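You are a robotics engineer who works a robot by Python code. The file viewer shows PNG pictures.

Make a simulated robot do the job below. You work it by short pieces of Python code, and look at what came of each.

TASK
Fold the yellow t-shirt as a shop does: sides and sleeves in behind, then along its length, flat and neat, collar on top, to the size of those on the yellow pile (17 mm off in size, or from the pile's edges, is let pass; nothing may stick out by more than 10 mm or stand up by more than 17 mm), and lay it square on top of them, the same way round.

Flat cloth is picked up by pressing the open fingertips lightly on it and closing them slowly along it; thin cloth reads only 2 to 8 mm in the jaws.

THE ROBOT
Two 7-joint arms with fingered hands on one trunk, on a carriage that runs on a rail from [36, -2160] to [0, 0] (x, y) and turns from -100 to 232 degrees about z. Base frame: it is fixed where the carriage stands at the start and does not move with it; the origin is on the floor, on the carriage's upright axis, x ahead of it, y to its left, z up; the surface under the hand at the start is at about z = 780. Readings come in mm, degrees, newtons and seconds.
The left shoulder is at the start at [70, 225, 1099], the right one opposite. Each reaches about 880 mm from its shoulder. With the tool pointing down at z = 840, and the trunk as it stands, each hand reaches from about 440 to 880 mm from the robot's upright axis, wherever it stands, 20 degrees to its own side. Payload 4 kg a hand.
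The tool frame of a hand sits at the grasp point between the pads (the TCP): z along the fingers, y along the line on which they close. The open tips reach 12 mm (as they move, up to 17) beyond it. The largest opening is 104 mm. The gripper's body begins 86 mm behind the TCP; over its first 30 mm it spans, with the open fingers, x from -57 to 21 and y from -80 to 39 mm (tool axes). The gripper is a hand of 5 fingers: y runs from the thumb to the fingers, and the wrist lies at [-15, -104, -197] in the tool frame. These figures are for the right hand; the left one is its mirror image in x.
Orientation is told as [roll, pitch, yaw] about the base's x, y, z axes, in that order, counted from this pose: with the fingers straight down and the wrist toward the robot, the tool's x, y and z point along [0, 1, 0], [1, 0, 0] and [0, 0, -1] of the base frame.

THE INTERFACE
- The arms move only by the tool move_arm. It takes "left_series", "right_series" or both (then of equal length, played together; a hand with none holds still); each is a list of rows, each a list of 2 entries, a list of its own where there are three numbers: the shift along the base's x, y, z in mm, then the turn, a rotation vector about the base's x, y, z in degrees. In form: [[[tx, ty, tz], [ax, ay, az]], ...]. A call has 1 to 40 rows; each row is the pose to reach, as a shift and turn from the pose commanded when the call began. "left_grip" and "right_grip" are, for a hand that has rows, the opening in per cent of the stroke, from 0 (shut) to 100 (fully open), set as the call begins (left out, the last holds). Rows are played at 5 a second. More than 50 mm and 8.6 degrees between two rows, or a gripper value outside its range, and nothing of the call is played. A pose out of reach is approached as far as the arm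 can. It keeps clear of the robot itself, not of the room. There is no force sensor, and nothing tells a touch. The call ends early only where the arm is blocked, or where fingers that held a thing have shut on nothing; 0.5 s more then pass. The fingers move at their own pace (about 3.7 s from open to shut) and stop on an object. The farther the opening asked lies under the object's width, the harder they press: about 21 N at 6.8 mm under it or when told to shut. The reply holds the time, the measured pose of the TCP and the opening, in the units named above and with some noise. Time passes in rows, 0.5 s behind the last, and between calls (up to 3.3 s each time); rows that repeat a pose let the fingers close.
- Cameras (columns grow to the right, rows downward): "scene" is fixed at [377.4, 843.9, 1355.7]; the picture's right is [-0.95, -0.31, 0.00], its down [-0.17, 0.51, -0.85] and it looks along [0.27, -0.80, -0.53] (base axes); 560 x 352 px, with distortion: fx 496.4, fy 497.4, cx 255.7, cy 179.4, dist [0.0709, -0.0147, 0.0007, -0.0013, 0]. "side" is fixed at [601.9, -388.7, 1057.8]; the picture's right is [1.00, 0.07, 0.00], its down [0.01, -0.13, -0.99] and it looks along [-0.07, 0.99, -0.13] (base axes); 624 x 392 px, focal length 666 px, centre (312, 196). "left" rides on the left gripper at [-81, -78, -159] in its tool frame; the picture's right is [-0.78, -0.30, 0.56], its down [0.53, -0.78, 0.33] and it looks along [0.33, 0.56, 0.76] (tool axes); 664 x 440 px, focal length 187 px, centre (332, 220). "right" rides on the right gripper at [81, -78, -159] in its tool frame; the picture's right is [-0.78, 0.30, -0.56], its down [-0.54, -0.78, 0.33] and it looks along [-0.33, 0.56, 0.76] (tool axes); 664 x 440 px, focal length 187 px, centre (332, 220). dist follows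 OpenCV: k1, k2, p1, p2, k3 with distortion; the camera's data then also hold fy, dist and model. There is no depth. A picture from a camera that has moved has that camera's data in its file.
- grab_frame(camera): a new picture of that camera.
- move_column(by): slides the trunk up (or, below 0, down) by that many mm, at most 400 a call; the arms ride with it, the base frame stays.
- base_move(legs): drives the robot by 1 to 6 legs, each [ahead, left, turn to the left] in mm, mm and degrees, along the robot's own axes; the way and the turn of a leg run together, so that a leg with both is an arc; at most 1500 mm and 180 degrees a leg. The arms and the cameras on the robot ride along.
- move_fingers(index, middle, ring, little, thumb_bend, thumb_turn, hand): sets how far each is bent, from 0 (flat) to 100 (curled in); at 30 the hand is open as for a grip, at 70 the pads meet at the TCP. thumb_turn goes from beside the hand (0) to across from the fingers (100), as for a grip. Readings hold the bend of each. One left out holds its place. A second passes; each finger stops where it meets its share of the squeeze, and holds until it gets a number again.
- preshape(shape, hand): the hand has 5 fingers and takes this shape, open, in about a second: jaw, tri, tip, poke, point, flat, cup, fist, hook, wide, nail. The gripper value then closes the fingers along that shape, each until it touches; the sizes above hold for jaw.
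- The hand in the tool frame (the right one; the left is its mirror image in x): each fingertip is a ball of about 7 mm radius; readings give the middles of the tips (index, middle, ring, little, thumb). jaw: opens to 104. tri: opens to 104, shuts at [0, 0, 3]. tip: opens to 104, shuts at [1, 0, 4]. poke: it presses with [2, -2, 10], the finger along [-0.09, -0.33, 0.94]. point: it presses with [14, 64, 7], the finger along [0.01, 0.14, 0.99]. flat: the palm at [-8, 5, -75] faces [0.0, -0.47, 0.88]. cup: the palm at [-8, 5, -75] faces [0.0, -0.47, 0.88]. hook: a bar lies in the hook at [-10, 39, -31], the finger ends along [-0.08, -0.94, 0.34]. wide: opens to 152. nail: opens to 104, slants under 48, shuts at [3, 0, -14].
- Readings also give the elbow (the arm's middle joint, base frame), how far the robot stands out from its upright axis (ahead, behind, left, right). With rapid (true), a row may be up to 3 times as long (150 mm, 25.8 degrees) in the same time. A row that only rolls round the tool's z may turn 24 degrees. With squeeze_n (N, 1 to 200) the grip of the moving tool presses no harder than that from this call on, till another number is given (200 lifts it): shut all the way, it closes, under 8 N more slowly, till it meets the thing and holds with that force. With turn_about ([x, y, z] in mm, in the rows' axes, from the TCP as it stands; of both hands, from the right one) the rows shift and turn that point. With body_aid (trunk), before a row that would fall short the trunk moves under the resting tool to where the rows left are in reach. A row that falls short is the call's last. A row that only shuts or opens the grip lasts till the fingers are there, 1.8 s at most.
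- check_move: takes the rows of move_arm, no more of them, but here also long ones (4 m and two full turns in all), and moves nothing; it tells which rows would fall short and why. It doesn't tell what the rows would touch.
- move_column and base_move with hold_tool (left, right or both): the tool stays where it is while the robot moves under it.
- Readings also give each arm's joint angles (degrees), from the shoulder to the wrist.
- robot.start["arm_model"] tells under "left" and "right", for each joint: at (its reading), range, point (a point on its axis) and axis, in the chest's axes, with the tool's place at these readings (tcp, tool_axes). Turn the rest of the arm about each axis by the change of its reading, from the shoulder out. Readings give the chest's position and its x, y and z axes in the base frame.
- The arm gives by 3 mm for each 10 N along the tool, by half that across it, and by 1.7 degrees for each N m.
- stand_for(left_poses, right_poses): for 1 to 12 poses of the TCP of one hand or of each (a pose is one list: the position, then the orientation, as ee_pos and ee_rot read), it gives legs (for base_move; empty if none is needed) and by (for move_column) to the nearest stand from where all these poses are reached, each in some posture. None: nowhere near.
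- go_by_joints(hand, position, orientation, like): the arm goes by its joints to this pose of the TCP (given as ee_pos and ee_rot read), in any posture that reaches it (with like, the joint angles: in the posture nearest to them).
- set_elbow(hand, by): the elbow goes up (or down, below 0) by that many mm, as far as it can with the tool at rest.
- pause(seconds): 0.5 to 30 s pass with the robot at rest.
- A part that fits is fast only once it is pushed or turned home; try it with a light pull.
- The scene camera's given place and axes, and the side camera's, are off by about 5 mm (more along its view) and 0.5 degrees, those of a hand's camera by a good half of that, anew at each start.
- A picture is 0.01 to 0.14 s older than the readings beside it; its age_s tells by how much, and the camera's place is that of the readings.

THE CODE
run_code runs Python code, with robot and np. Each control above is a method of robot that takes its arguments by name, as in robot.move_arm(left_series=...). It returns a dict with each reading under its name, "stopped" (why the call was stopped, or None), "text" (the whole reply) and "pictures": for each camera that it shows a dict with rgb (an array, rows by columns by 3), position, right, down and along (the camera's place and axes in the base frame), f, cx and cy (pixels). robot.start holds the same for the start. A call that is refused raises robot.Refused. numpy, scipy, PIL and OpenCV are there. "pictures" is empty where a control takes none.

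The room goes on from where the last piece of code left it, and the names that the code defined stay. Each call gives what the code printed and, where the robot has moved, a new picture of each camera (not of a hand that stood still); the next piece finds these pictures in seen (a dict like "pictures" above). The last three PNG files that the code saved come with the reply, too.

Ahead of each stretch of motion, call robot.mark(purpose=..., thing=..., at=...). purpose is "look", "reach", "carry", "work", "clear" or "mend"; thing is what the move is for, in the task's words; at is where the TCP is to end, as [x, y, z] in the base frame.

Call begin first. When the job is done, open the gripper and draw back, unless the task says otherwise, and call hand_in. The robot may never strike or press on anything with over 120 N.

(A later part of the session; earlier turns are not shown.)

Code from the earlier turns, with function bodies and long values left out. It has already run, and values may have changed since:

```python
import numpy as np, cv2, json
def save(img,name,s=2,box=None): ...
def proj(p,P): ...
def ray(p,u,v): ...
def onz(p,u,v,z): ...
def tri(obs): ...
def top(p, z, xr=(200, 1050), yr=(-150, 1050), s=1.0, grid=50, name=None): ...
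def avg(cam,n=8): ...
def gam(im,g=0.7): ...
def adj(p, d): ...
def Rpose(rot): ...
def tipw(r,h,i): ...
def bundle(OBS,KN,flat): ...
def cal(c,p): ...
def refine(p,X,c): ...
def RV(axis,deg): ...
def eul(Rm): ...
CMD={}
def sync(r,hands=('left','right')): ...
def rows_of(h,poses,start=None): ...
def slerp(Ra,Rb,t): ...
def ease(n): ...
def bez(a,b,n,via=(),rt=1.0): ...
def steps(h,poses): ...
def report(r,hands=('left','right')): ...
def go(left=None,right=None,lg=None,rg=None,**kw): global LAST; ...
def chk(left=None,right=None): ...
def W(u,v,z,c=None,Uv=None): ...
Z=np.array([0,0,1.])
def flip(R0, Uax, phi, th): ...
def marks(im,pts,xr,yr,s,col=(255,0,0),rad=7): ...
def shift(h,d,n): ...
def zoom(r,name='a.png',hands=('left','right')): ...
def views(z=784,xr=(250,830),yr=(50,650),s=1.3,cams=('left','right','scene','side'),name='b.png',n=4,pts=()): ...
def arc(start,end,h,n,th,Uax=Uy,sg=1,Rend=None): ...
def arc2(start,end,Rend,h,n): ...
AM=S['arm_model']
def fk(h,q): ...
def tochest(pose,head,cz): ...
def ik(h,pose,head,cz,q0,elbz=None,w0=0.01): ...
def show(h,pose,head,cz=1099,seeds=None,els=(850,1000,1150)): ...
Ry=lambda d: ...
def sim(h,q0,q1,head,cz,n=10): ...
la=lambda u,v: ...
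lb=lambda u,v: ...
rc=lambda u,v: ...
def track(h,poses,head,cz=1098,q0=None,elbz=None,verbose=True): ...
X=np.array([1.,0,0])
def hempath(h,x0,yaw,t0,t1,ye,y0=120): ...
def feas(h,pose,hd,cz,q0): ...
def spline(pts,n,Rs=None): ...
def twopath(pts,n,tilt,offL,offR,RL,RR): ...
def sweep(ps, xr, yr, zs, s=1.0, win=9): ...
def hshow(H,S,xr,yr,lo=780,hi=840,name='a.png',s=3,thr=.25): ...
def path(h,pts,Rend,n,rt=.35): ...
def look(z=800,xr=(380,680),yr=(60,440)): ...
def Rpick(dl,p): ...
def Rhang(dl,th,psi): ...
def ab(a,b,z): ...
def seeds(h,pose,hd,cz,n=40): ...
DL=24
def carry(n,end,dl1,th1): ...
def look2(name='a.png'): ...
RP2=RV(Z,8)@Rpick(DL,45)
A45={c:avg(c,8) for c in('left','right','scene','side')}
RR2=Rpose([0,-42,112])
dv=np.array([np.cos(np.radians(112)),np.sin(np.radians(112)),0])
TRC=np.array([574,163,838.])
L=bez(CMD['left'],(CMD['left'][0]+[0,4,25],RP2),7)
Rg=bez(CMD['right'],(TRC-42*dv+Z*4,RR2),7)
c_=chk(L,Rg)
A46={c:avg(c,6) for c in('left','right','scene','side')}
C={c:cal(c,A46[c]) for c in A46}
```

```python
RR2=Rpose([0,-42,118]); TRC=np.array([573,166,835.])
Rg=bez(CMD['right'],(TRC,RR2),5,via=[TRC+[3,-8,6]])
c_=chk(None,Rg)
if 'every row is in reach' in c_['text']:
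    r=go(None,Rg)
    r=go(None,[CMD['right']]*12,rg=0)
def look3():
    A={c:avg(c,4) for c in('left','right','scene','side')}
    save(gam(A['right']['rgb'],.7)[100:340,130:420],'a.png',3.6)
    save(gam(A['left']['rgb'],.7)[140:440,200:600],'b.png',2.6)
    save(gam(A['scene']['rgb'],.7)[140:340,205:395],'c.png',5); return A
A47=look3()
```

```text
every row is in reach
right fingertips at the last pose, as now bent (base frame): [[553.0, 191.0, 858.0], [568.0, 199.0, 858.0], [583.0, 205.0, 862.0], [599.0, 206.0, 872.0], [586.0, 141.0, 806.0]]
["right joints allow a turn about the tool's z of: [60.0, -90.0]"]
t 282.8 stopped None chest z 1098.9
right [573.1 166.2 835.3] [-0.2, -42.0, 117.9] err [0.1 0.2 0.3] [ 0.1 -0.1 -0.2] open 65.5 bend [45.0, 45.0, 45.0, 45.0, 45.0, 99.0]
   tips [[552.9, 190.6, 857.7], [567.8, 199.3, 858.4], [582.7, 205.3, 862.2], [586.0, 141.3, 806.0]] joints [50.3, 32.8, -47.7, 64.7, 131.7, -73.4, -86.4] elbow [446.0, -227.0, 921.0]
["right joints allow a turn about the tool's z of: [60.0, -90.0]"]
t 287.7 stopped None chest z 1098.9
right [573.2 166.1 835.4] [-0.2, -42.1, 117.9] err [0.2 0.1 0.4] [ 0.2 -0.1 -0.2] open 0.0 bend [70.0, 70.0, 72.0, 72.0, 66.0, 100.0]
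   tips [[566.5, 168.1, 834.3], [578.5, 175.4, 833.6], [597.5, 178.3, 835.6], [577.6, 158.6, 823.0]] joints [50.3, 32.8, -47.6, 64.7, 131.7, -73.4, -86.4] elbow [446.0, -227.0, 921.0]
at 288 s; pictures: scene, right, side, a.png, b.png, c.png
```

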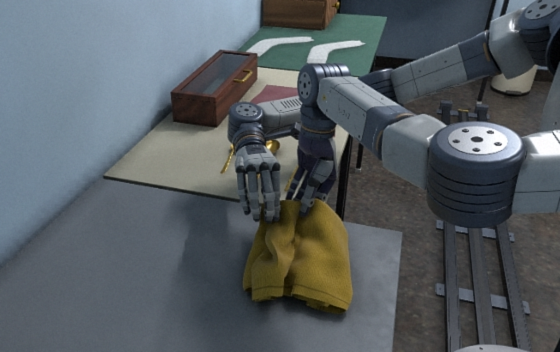

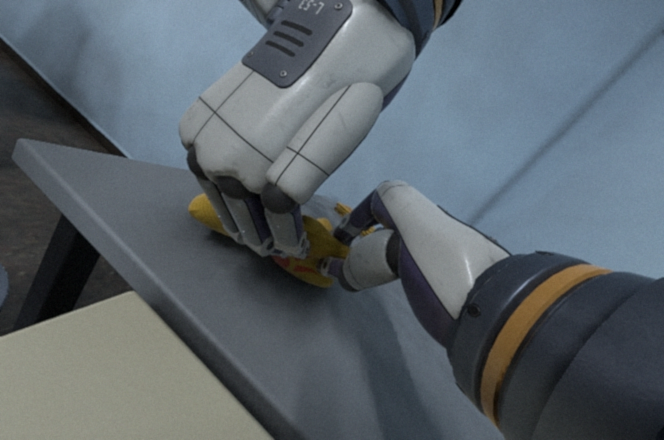

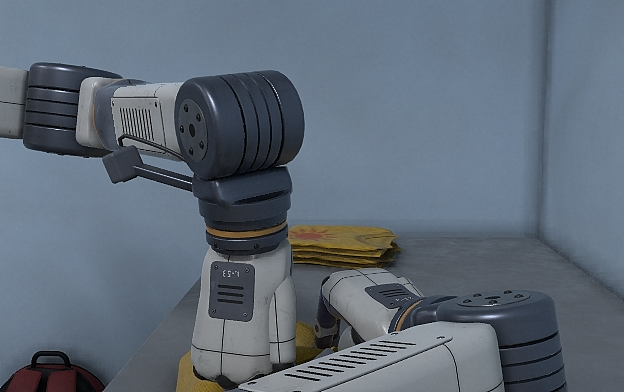

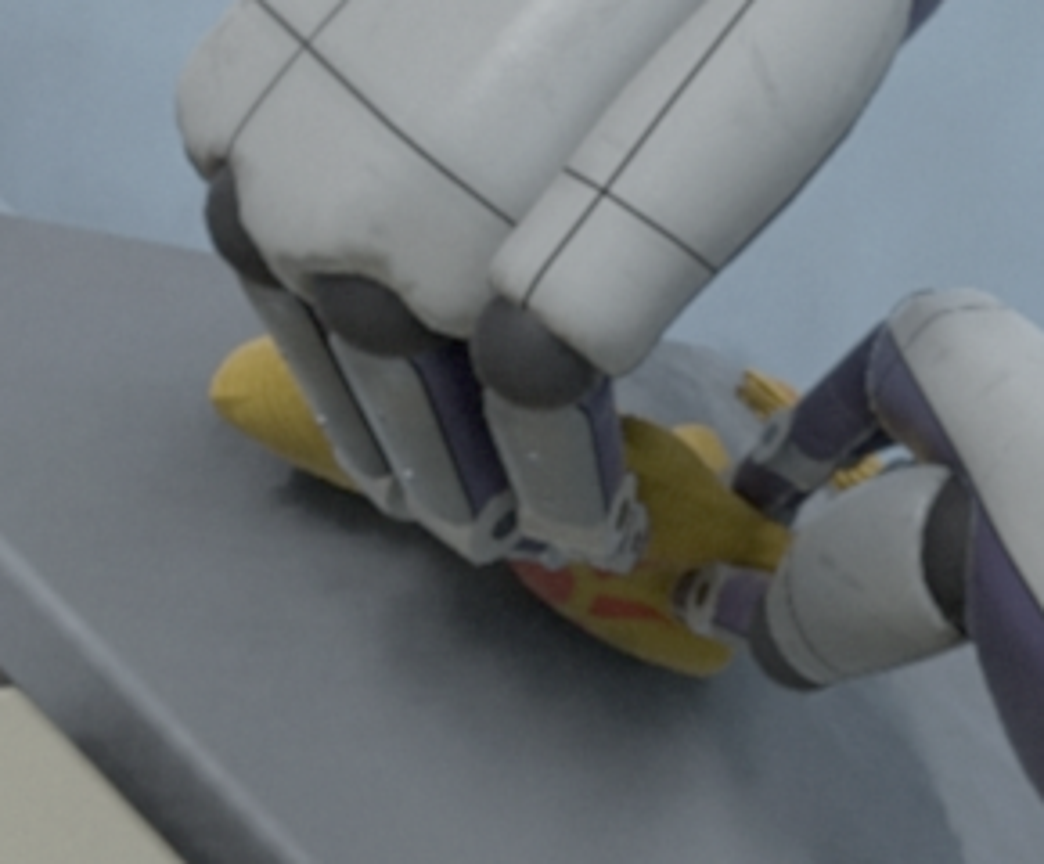

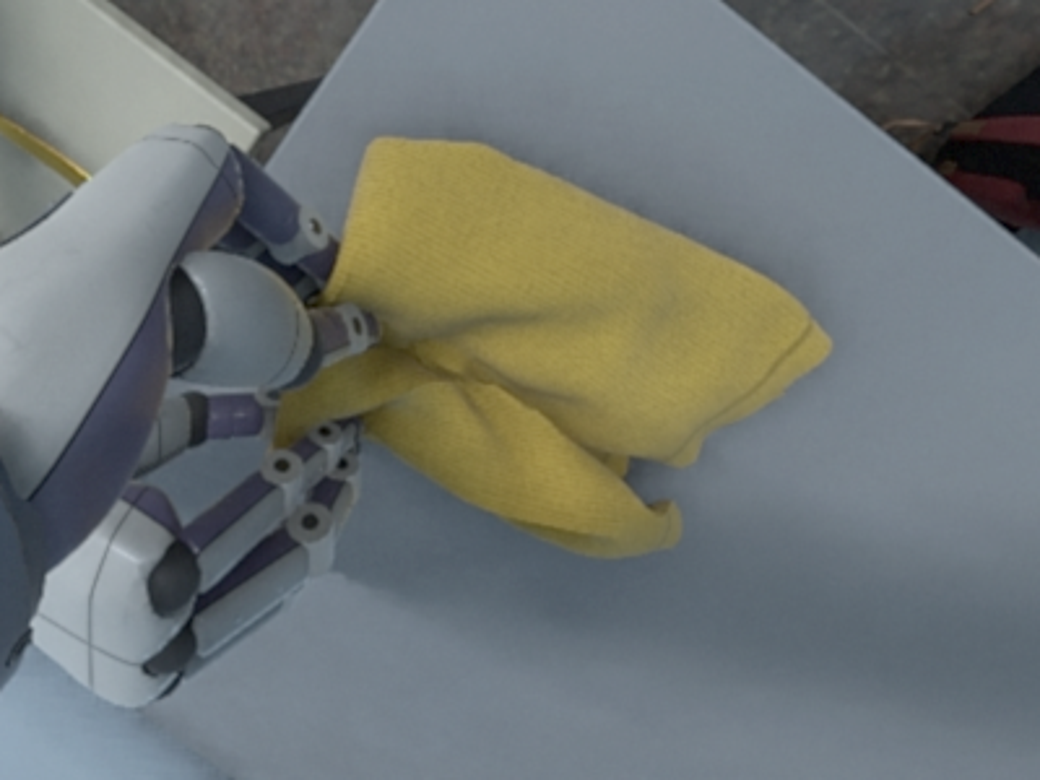

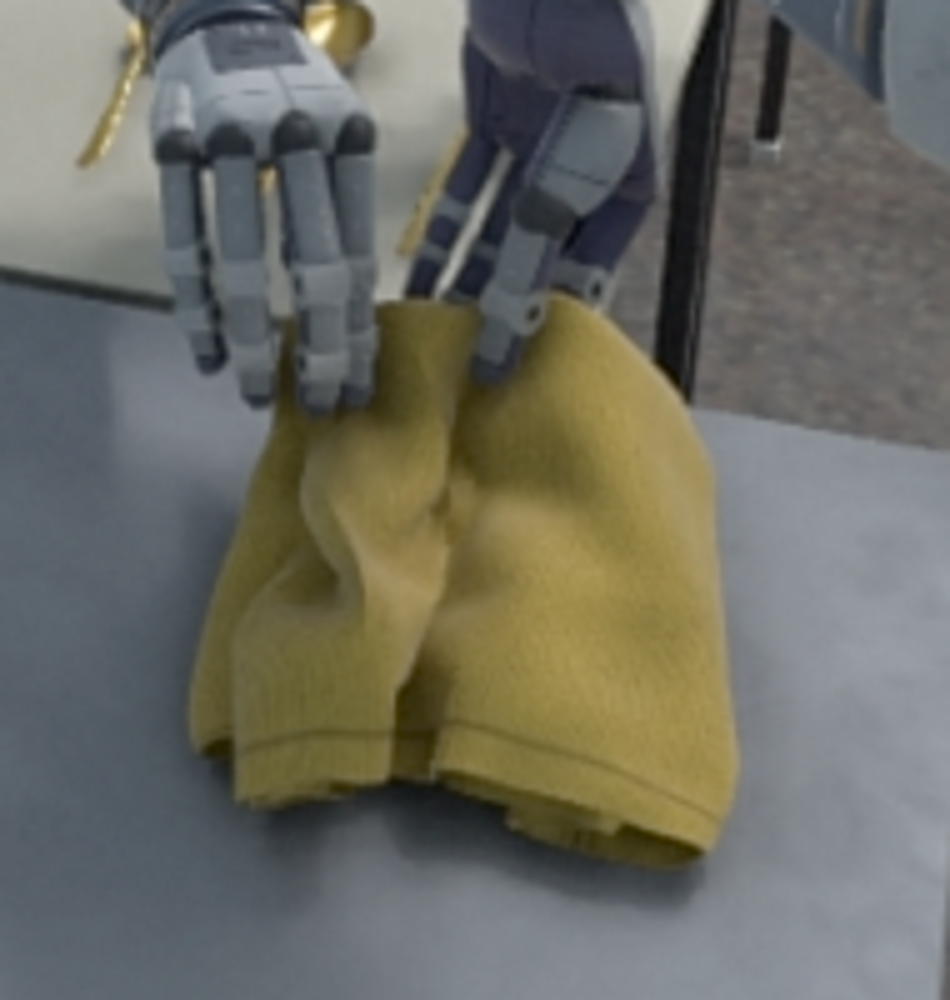

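```python
robot.mark(purpose='mend',thing='near corner of the fold edge of the yellow t-shirt',at=[460,134,834])
r=go([CMD['left']]*5,lg=30)
RR3=Rpose([0,-40,102])
L=bez(CMD['left'],(np.array([461,134,836.]),RV(Z,10)@Rpick(DL,45)),8); Rg=bez(CMD['right'],(np.array([580,154,835.]),RR3),8)
c_=chk(L,Rg)
if 'every row is in reach' in c_['text']: r=go(L,Rg)
A48=look3()
```

```text
["left joints allow a turn about the tool's z of: [20.0, -130.0]"]
t 289.5 stopped None chest z 1098.9
left [519.4 134.4 835. ] [0.2, 44.9, -105.7] err [-0.3  0.1  0.2] [-0.1 -0.1  0.2] open 31.6 bend [58.0, 58.0, 58.0, 58.0, 57.0, 100.0]
   tips [[510.0, 122.8, 816.3], [526.5, 118.7, 816.2], [541.5, 110.8, 818.9], [525.1, 152.7, 850.0]] joints [82.2, -10.3, -88.6, 65.8, 75.3, -93.8, -55.5] elbow [297.0, 302.0, 1055.0]
every row is in reach
left fingertips at the last pose, as now bent (base frame): [[452.0, 122.0, 817.0], [468.0, 118.0, 817.0], [484.0, 111.0, 820.0], [495.0, 98.0, 827.0], [466.0, 152.0, 851.0]]
right fingertips at the last pose, as now bent (base frame): [[574.0, 158.0, 834.0], [587.0, 161.0, 833.0], [606.0, 160.0, 835.0], [623.0, 157.0, 846.0], [582.0, 145.0, 823.0]]
["left joints allow a turn about the tool's z of: [50.0, -130.0]", "right joints allow a turn about the tool's z of: [30.0, -120.0]"]
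t 291.6 stopped None chest z 1098.9
left [461.  133.5 836. ] [0.1, 45.0, -103.9] err [ 0.  -0.5  0. ] [-0.  -0.1  0. ] open 31.6 bend [58.0, 58.0, 58.0, 58.0, 57.0, 100.0]
   tips [[452.0, 121.6, 817.3], [468.6, 118.1, 817.2], [483.9, 110.7, 819.8], [466.1, 151.9, 851.0]] joints [80.9, -4.2, -88.3, 82.5, 75.1, -97.0, -43.4] elbow [287.0, 336.0, 1046.0]
right [580.2 153.7 835.5] [-0.1, -40.1, 102.1] err [ 0.2 -0.3  0.5] [ 0.1 -0.1  0. ] open 0.0 bend [70.0, 70.0, 72.0, 72.0, 66.0, 100.0]
   tips [[574.3, 157.4, 834.2], [587.8, 161.2, 833.5], [606.9, 158.8, 835.7], [582.5, 144.9, 823.4]] joints [42.9, 41.4, -45.5, 81.5, 127.1, -52.9, -76.4] elbow [424.0, -284.0, 915.0]
at 292 s; pictures: scene, right, left, side, a.png, b.png, c.png
```

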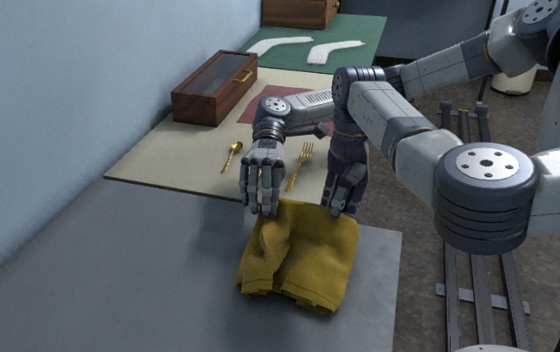

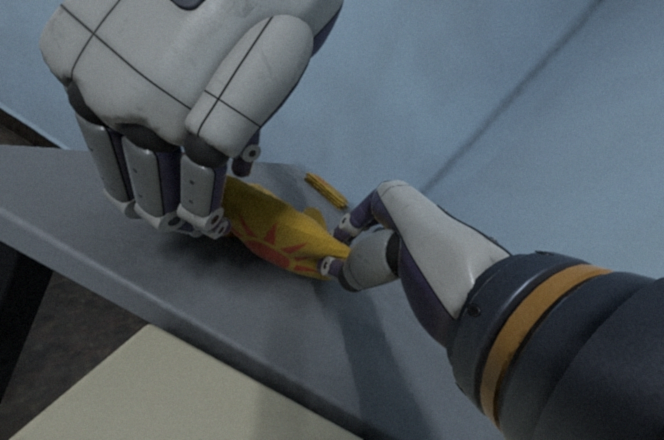

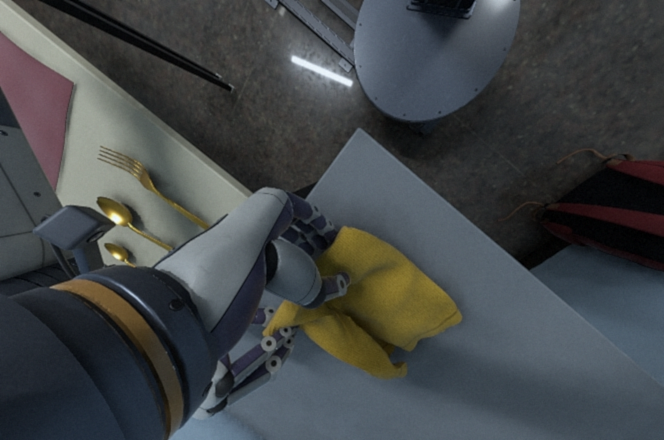

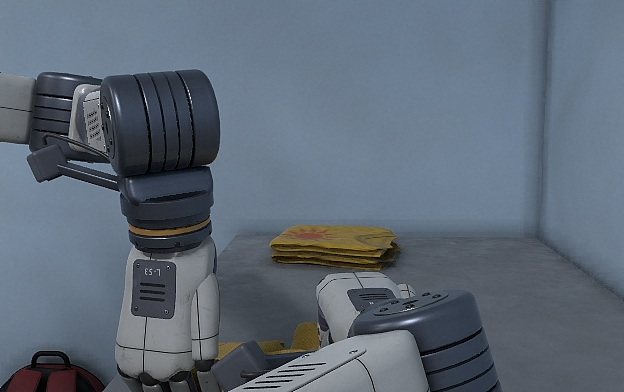

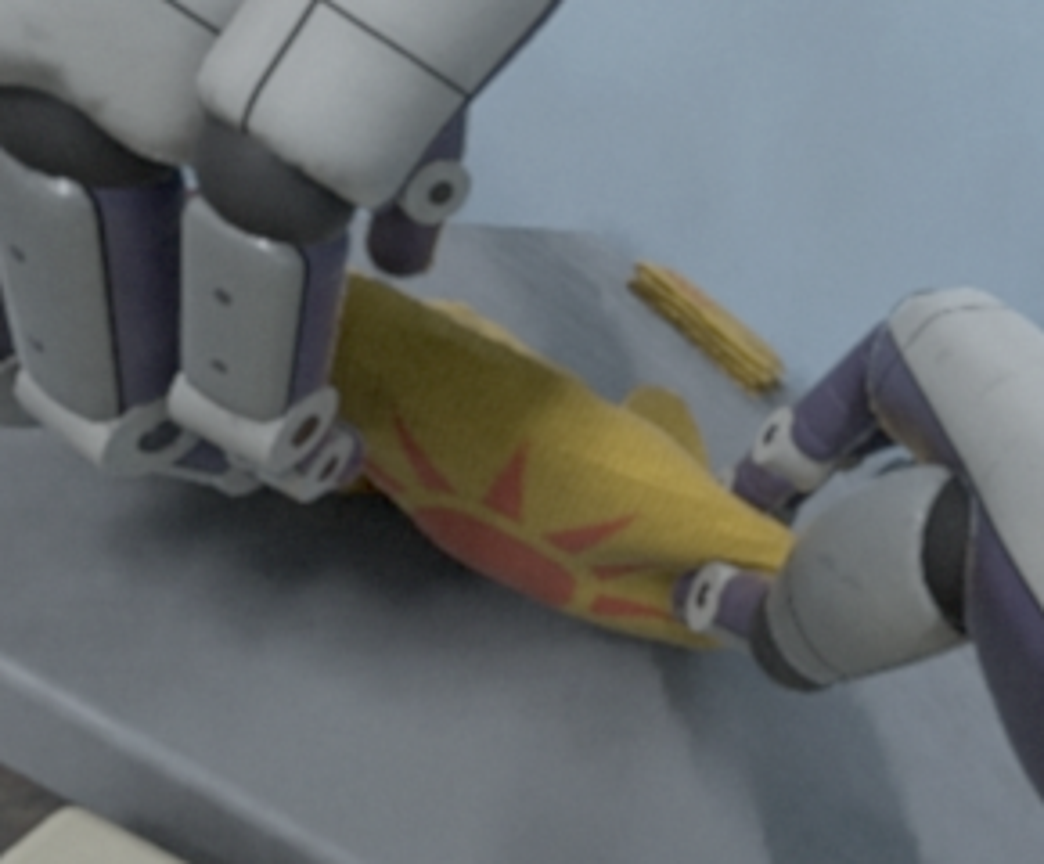

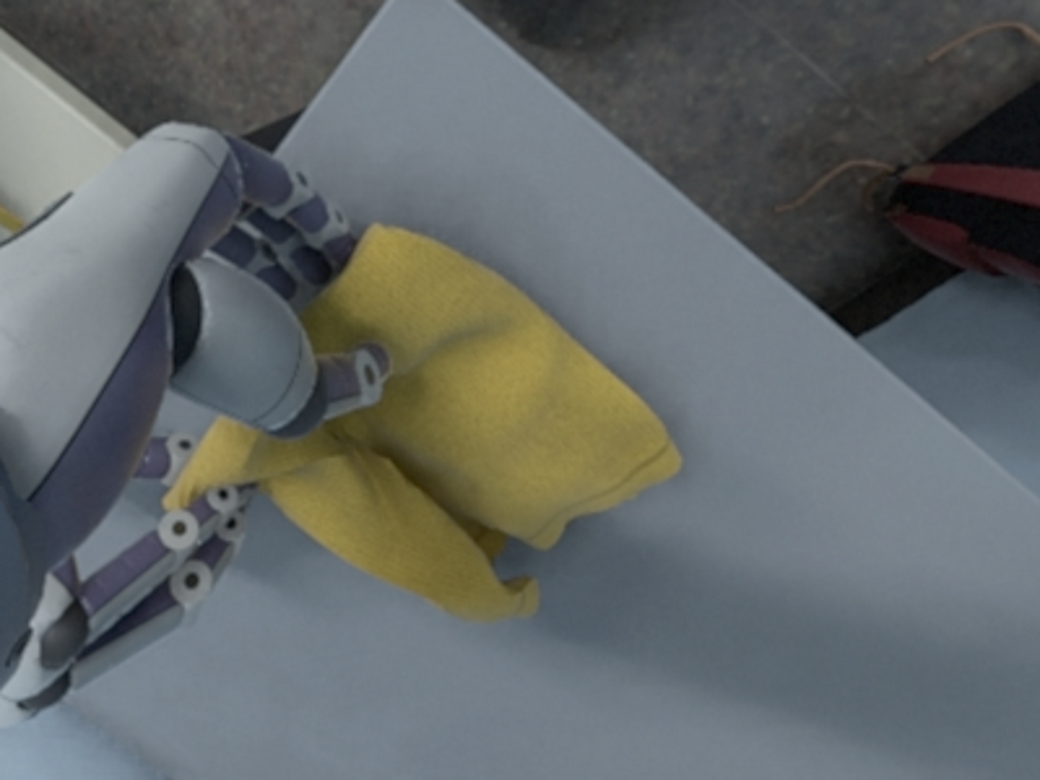

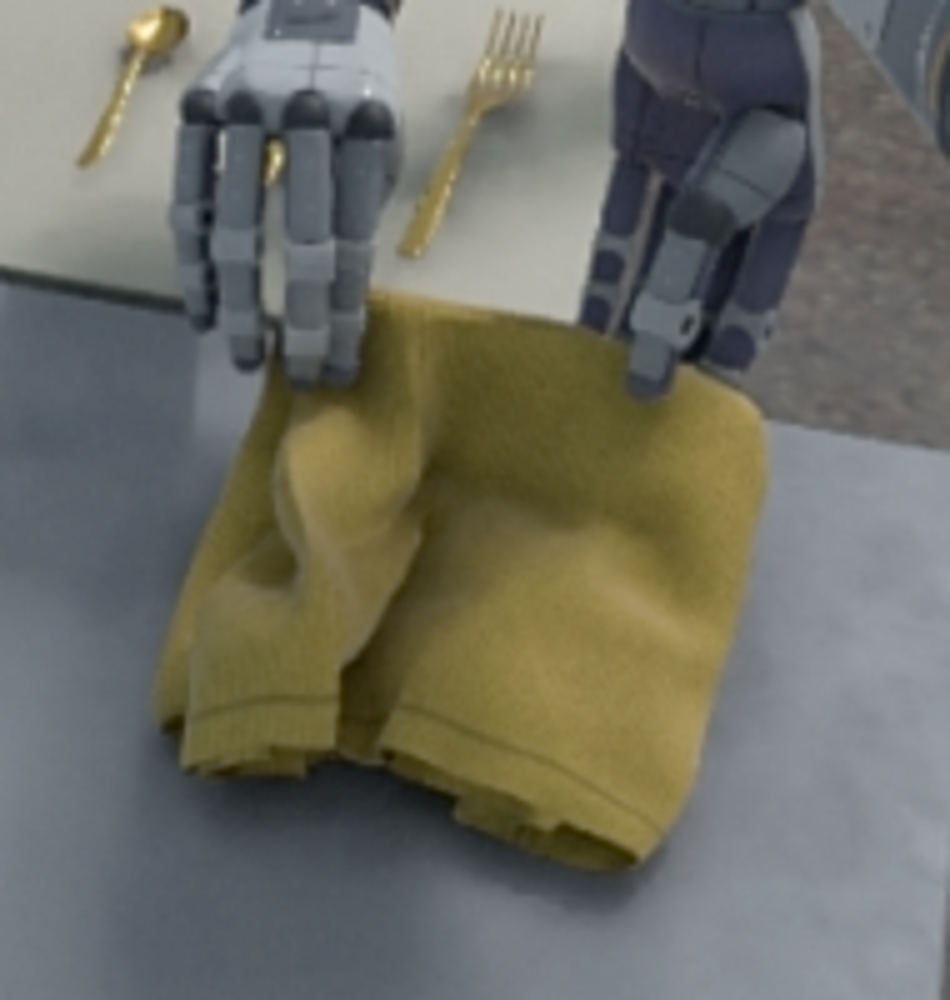

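```python
C={c:cal(c,A48[c]) for c in A48}
print('near',tri([(C['left'],200+372/2.6,140+228/2.6),(C['scene'],205+757/5,140+412/5)]))
# nose line seen by left cam and scene cam
def plane_hit(pa,uva,pb,uvb1,uvb2):
    o=np.array(pa['position']); d=ray(pa,*uva); d=np.array(d).reshape(-1)[-3:]
    ob=np.array(pb['position']); n=np.cross(np.array(ray(pb,*uvb1)).reshape(-1)[-3:],np.array(ray(pb,*uvb2)).reshape(-1)[-3:])
    return o+d*((ob-o)@n)/(d@n)
for uv in((350,262),(320,295),(302,314)):
    print(plane_hit(C['left'],(200+uv[0]/2.6,140+uv[1]/2.6),C['scene'],(205+610/5,140+340/5),(205+740/5,140+392/5)))
```

```text
near (array([433.73101935, 120.82798635, 822.74371721]), [array([ 1.7, -1.4]), array([-1.2, -0.7])])
[449.27032709 121.89015254 832.48369632]
[466.74867036 121.49054217 836.64965059]
[477.27998927 121.05533705 839.01442398]
at 292 s; pictures: none, as the robot has not moved
```

```python
RL3=CMD['left'][1]
L=bez(CMD['left'],(np.array([457,137,818.]),RL3),3)
r=go(L); r=go([CMD['left']]*7,lg=0)
A49=look3()
```

```text
["left joints allow a turn about the tool's z of: [50.0, -110.0]"]
t 292.8 stopped None chest z 1098.9
left [456.8 136.7 817.6] [0.1, 45.0, -103.8] err [-0.2 -0.3 -0.4] [-0.  -0.1  0.1] open 31.6 bend [58.0, 58.0, 58.0, 58.0, 57.0, 100.0]
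   tips [[447.8, 124.8, 798.9], [464.4, 121.3, 798.8], [479.7, 113.9, 801.4], [461.8, 155.1, 832.6]] joints [79.2, -3.4, -89.5, 83.2, 73.6, -95.7, -43.1] elbow [282.9, 340.0, 1036.0]
["left joints allow a turn about the tool's z of: [50.0, -110.0]"]
t 295.9 stopped None chest z 1098.9
left [457.  136.8 818. ] [0.1, 45.0, -103.8] err [ 0.  -0.2  0. ] [-0.  -0.1  0.1] open 0.0 bend [68.0, 70.0, 71.0, 72.0, 69.0, 100.0]
   tips [[450.8, 139.1, 811.3], [468.4, 134.6, 810.5], [483.7, 129.8, 817.7], [459.8, 148.3, 824.4]] joints [79.2, -3.4, -89.5, 83.2, 73.7, -95.7, -43.1] elbow [282.9, 340.0, 1036.0]
at 296 s; pictures: scene, left, side, a.png, b.png, c.png
```

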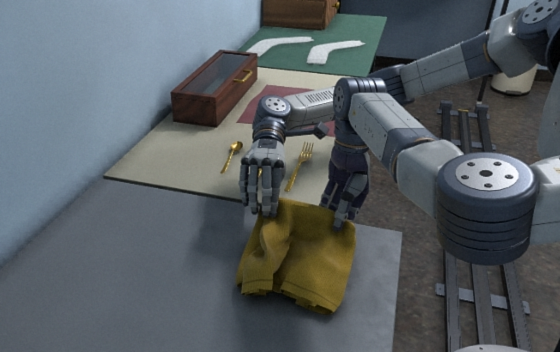

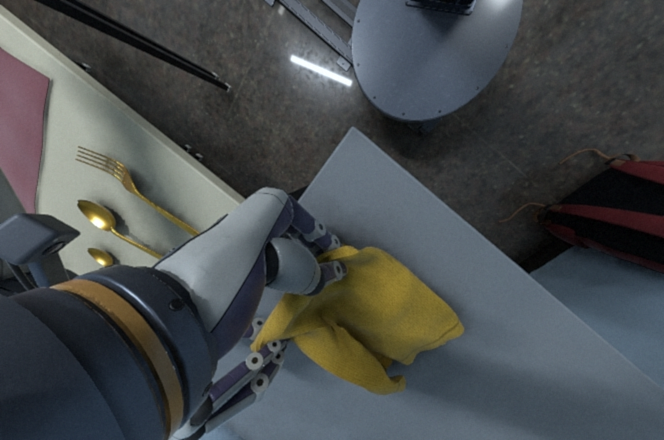

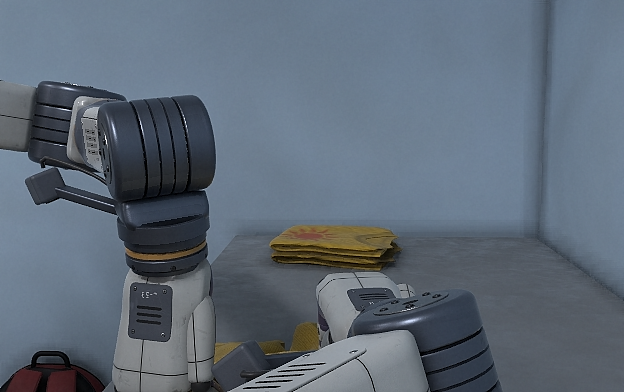

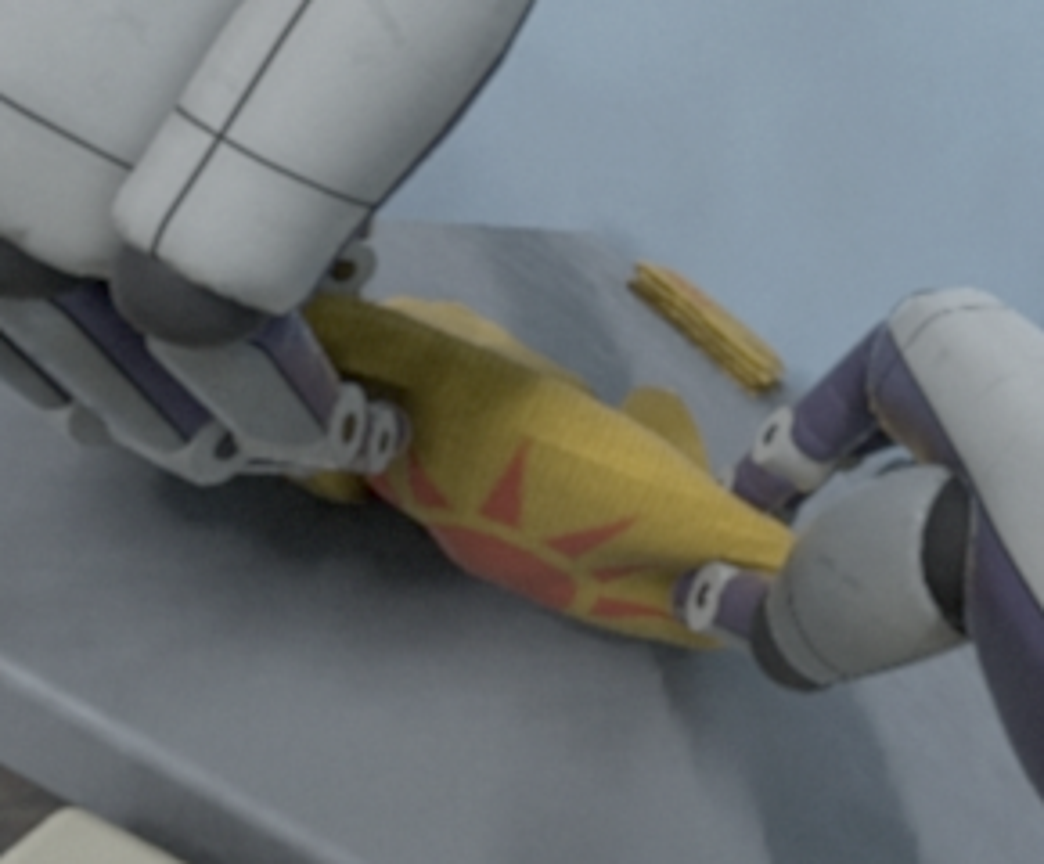

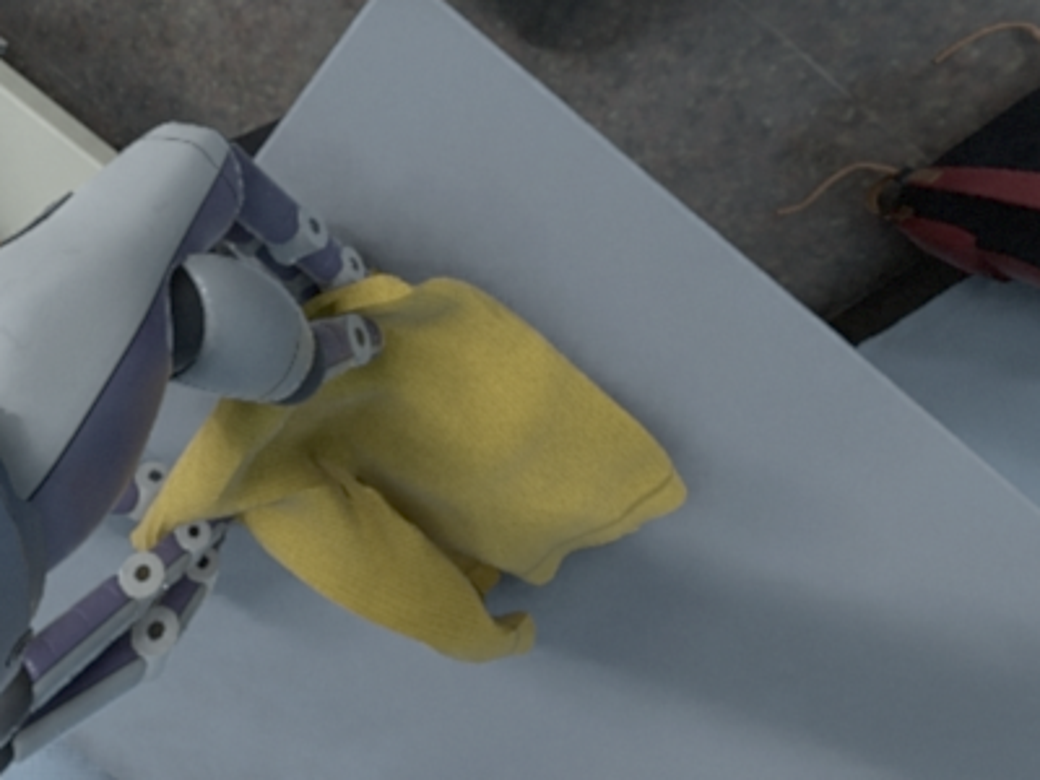

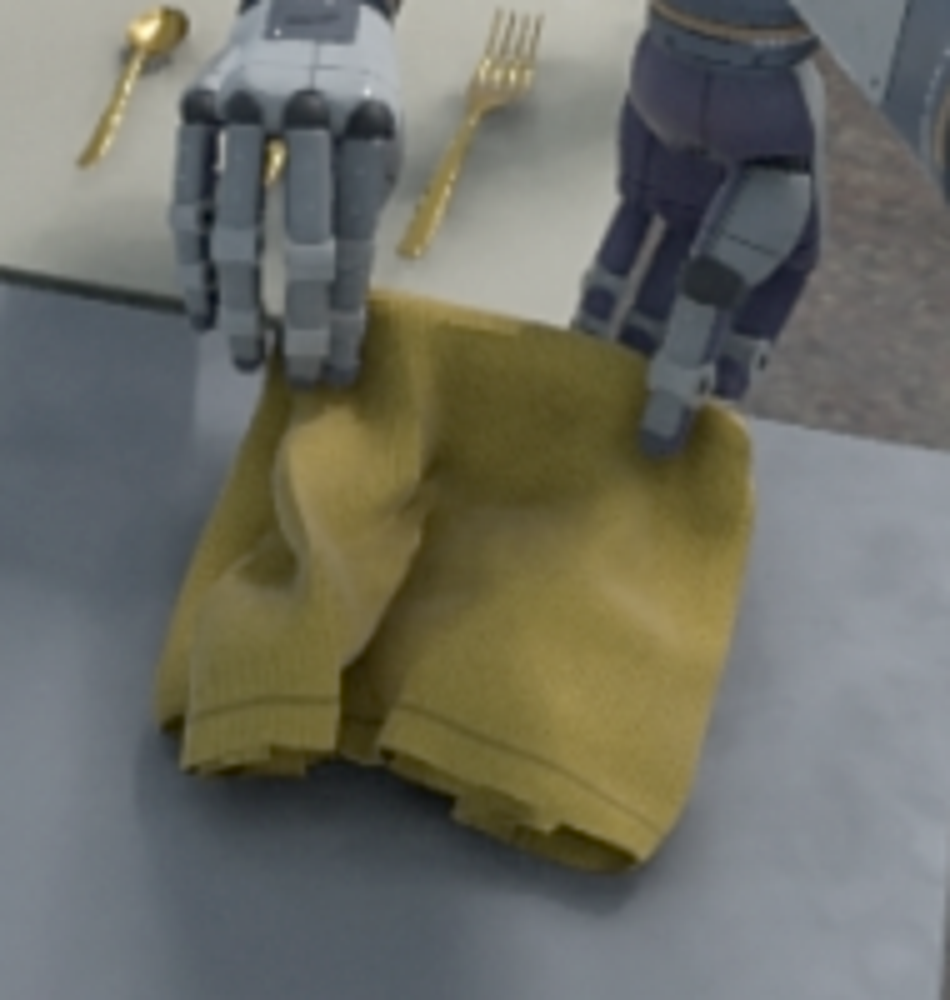

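```python
robot.mark(purpose='mend',thing='folded yellow t-shirt (hang it straight and turn it print side up)',at=[430,170,1000])
tL=(np.array([432,170,1002.]),Rhang(12,0,2)); tR=(np.array([564,174,1002.]),Rpose([0,0,94]))
L=bez(CMD['left'],tL,14,via=[np.array([450,145,900.])]); Rg=bez(CMD['right'],tR,14,via=[np.array([582,152,905.])])
c_=chk(L,Rg)
if 'every row is in reach' in c_['text']: r=go(L,Rg)
def look4():
    A={c:avg(c,4) for c in('left','right','scene','side')}
    save(gam(A['right']['rgb'],.7)[100:400,100:420],'a.png',3)
    save(gam(A['left']['rgb'],.7)[140:440,200:600],'b.png',2.6)
    save(gam(A['scene']['rgb'],.7)[110:340,195:415],'c.png',4.5); return A
A50=look4()
```

```text
every row is in reach
left fingertips at the last pose, as now bent (base frame): [[427.0, 166.0, 996.0], [445.0, 165.0, 1000.0], [459.0, 170.0, 1008.0], [471.0, 169.0, 1022.0], [432.0, 183.0, 998.0]]
right fingertips at the last pose, as now bent (base frame): [[559.0, 177.0, 998.0], [572.0, 177.0, 997.0], [591.0, 176.0, 1002.0], [607.0, 179.0, 1014.0], [565.0, 159.0, 999.0]]
["left joints allow a turn about the tool's z of: [140.0, -190.0]", "right joints allow a turn about the tool's z of: [120.0, -90.0]"]
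t 299.2 stopped None chest z 1099.1
left [ 431.2  170.5 1002.4] [12.1, 0.1, -88.0] err [-0.8  0.5  0.4] [ 0.1 -0.1 -0. ] open 0.0 bend [68.0, 69.0, 71.0, 72.0, 69.0, 100.0]
   tips [[426.0, 166.1, 995.9], [444.1, 165.2, 999.8], [458.4, 169.9, 1007.1], [432.8, 184.1, 998.8]] joints [77.3, 21.9, -56.4, 101.8, 97.6, -84.2, -39.9] elbow [204.0, 470.0, 1039.0]
right [ 563.2  173.9 1002.3] [0.1, 0.0, 93.9] err [-0.8 -0.1  0.3] [-0.   0.1 -0.1] open 0.0 bend [70.0, 70.0, 72.0, 72.0, 66.0, 100.0]
   tips [[555.9, 175.6, 998.0], [572.0, 177.6, 997.1], [590.4, 175.5, 1002.8], [563.7, 157.9, 998.7]] joints [87.2, 36.3, -68.6, 88.6, 97.8, -74.2, -16.7] elbow [498.0, -218.0, 1093.0]
at 300 s; pictures: scene, right, left, side, a.png, b.png, c.png
```

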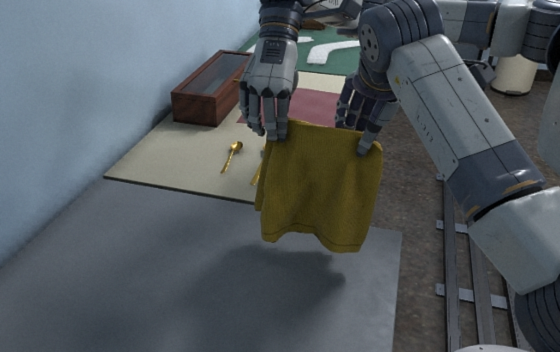

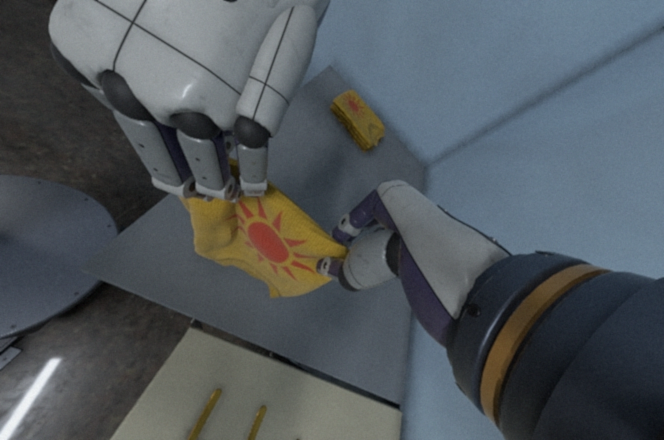

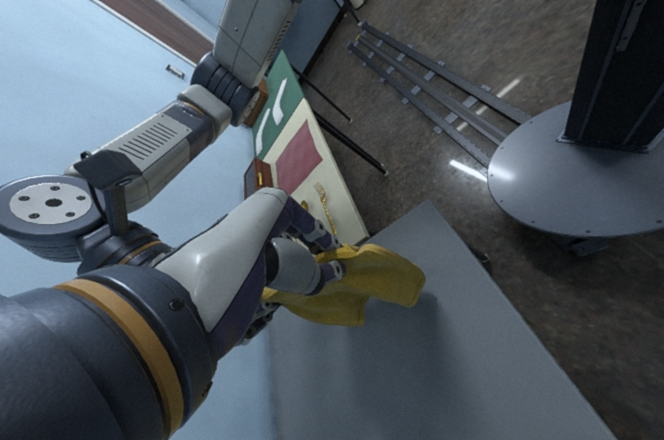

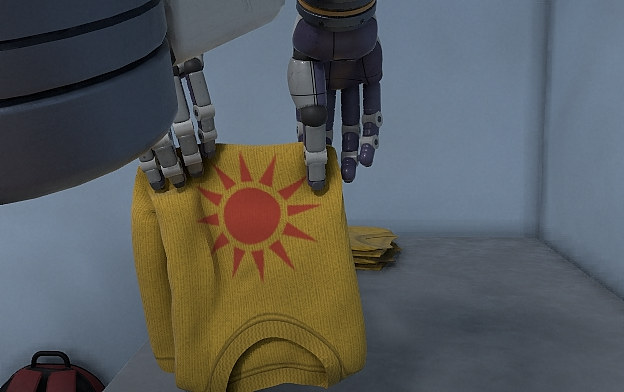

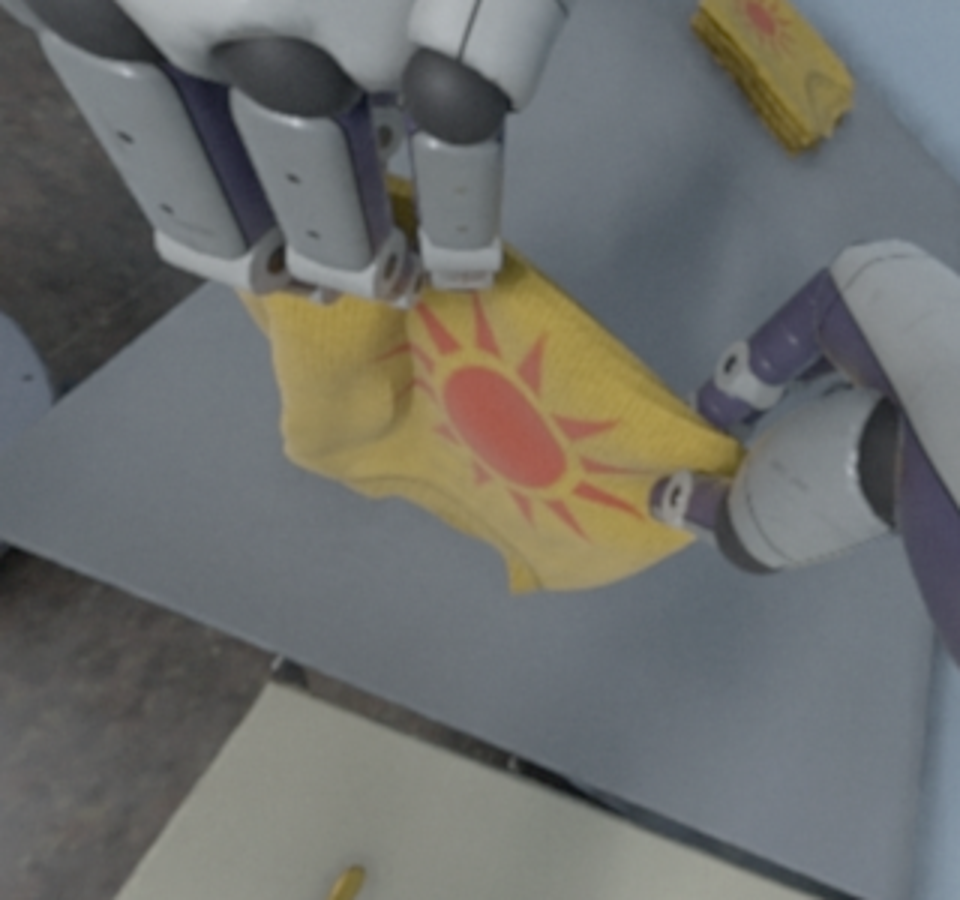

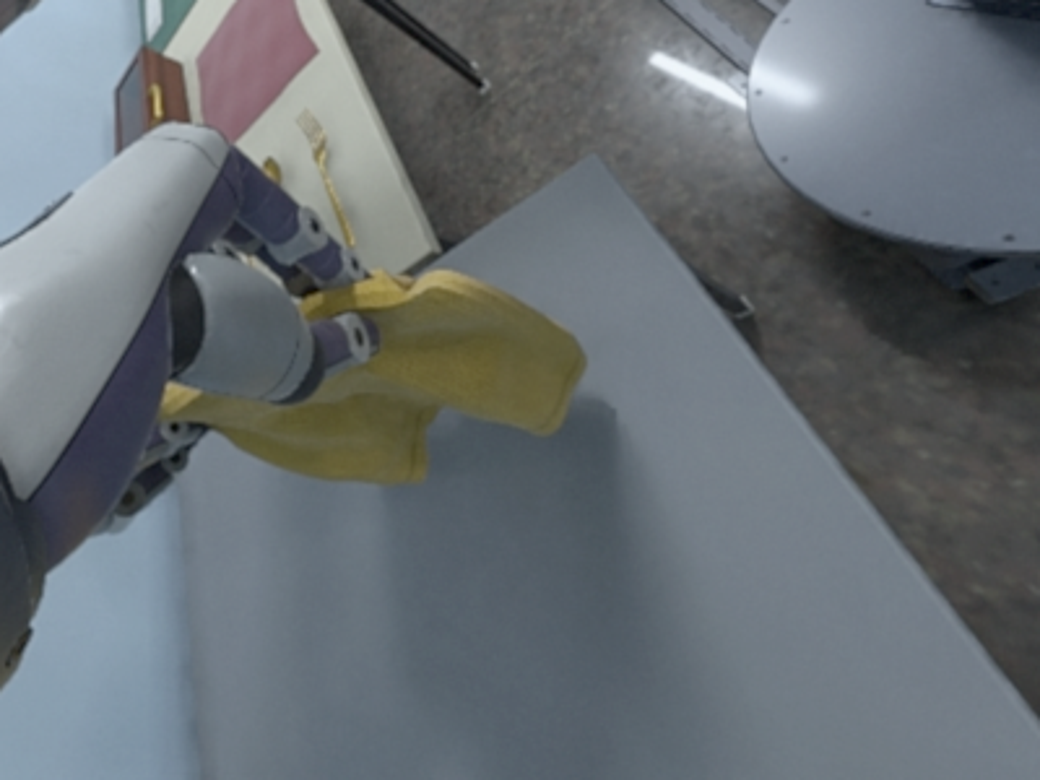

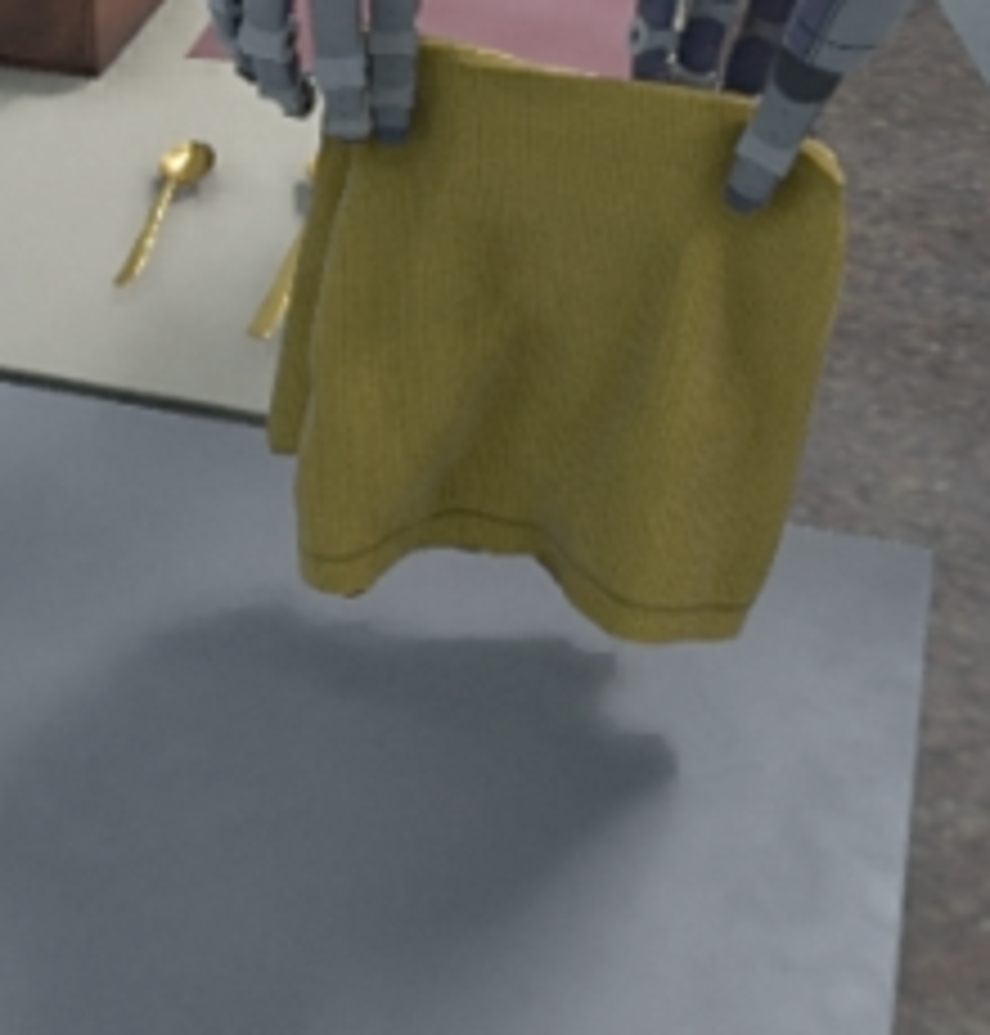

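```python
p=avg('side',8); save(gam(p['rgb'],.7)[120:392,110:400],'a.png',4)
cs=cal('side',p)
def ony(p,u,v,y):
    d=ray(p,u,v); o=np.array(p['position']); return o+d*(y-o[1])/d[1]
for uv in((136,165),(335,150),(159,371),(176,386),(366,362),(328,388),(220,391)): print(uv,ony(cs,*uv,172).round())
def drape(n,yend,tilt):
    pl=CMD['left'][0]; pr=CMD['right'][0]; c=(pl+pr)/2
    pts=[c,(496,182,975),(493,225,935),(490,285,888),(488,yend-25,846),(488,yend,826)]
    ps,ts,s=spline(pts,n); L=[];Rg=[]
    for p,t in zip(ps,ts):
        L.append((p+pl-c,RV(X,-tilt[0]*t)@CMD['left'][1])); Rg.append((p+pr-c,RV(X,-tilt[1]*t)@CMD['right'][1]))
    return L,Rg
for hd in (25.4,40,48):
    L,Rg=drape(6,365,(45,45))
    for h,ps in(('left',L),('right',Rg)):
        o0=track(h,[CMD[h]]*3,list(np.linspace(25,hd,3)),verbose=False); o=track(h,ps,hd,q0=o0[-1][0],verbose=False)
        rg=np.array(AM[h]['range']); Q=np.array([q for q,_,_ in o0+o]); m=np.minimum(Q-rg[:,0],rg[:,1]-Q).min(0)
        print(hd,h,[round(e) for _,e,_ in o0+o],m.round().astype(int),Q[-1].round().astype(int),o[-1][2].round())
```

```text
(136, 165) [ 407.  172. 1008.]
(335, 150) [ 580.  172. 1022.]
(159, 371) [421. 172. 821.]
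(176, 386) [436. 172. 807.]
(366, 362) [608. 172. 834.]
(328, 388) [574. 172. 809.]
(220, 391) [477. 172. 803.]
25.4 left [0, 0, 0, 0, 0, 0, 0, 0, 0] [93 45 91 41 35 22 76] [ 44  33 -36  63 129 -93 -96] [ 85. 482. 898.]
25.4 right [0, 0, 0, 0, 0, 0, 0, 24, 48] [ 81   0  57   8  66  27 137] [ 85 -23 -90  14  85 -82 -31] [ 370.   94. 1073.]
40 left [0, 0, 0, 0, 0, 0, 0, 0, 0] [89 26 86 37 42 14 69] [  57   10  -44   39  122 -101 -103] [104. 440. 929.]
40 right [0, 0, 0, 0, 0, 0, 0, 0, 11] [ 83  10  58   5  65  23 139] [ 85 -13 -89   7  85 -91 -33] [ 388.  154. 1069.]
48 left [0, 0, 0, 0, 0, 0, 0, 0, 3] [88 14 85  5 45  6 55] [  69   -9  -48    7  119 -109 -117] [141. 393. 992.]
48 right [0, 0, 0, 0, 0, 0, 0, 0, 0] [ 83  30  60  29  63  21 151] [ 84   7 -87  31  85 -94 -21] [ 458.  136. 1063.]
at 300 s; pictures: a.png
```

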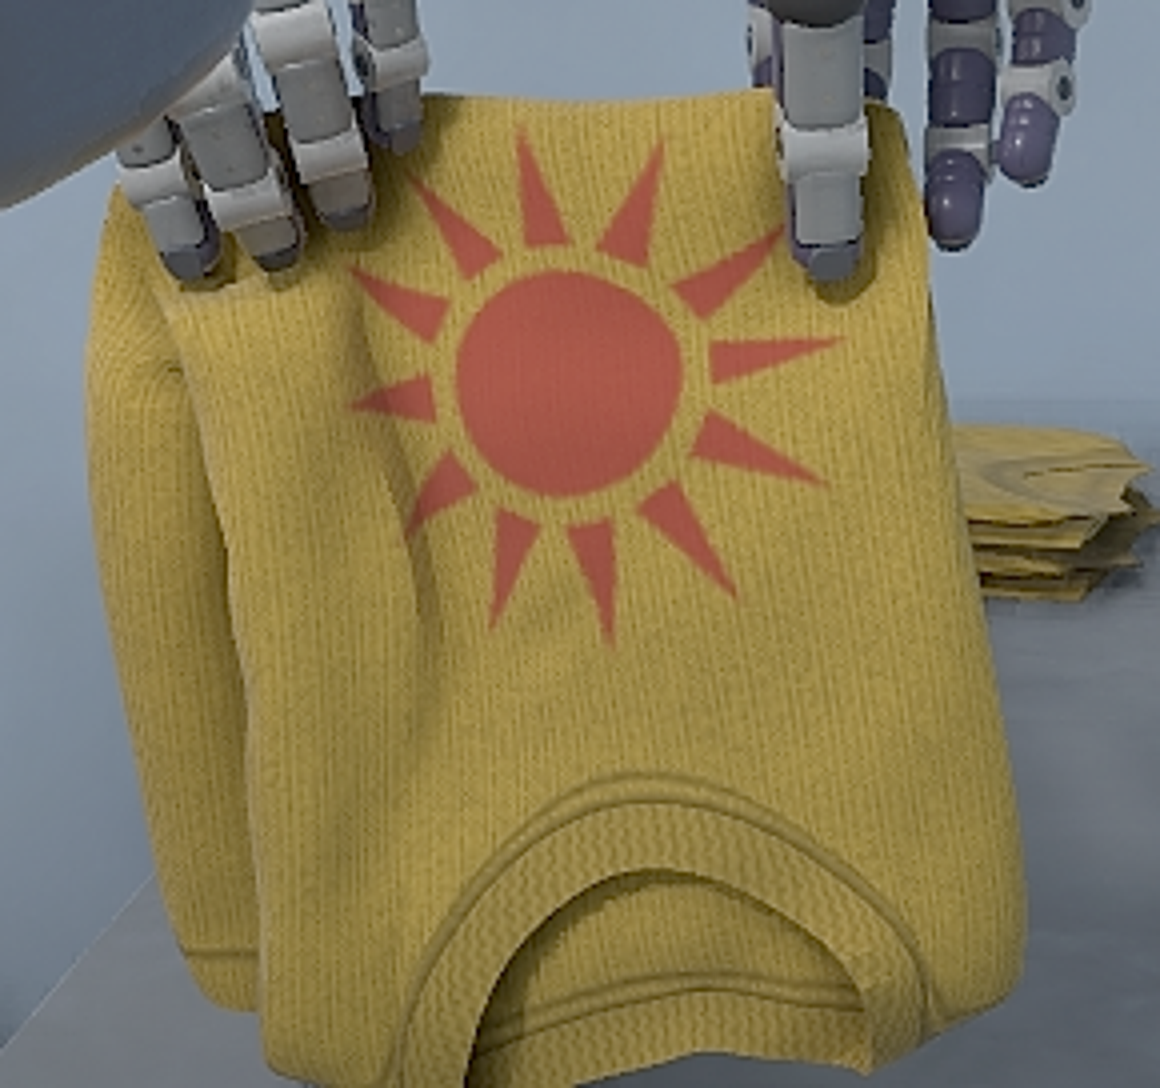

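```python
B={c:cal(c,avg(c,10)) for c in('left','right','scene','side')}
save(gam(B['left']['rgb'],.6)[220:345,255:440],'a.png',6)
save(gam(B['right']['rgb'],.6)[170:310,165:350],'b.png',6)
save(gam(B['scene']['rgb'],.55)[110:265,245:395],'c.png',6.5)
```

```text
at 300 s; pictures: a.png, b.png, c.png
```

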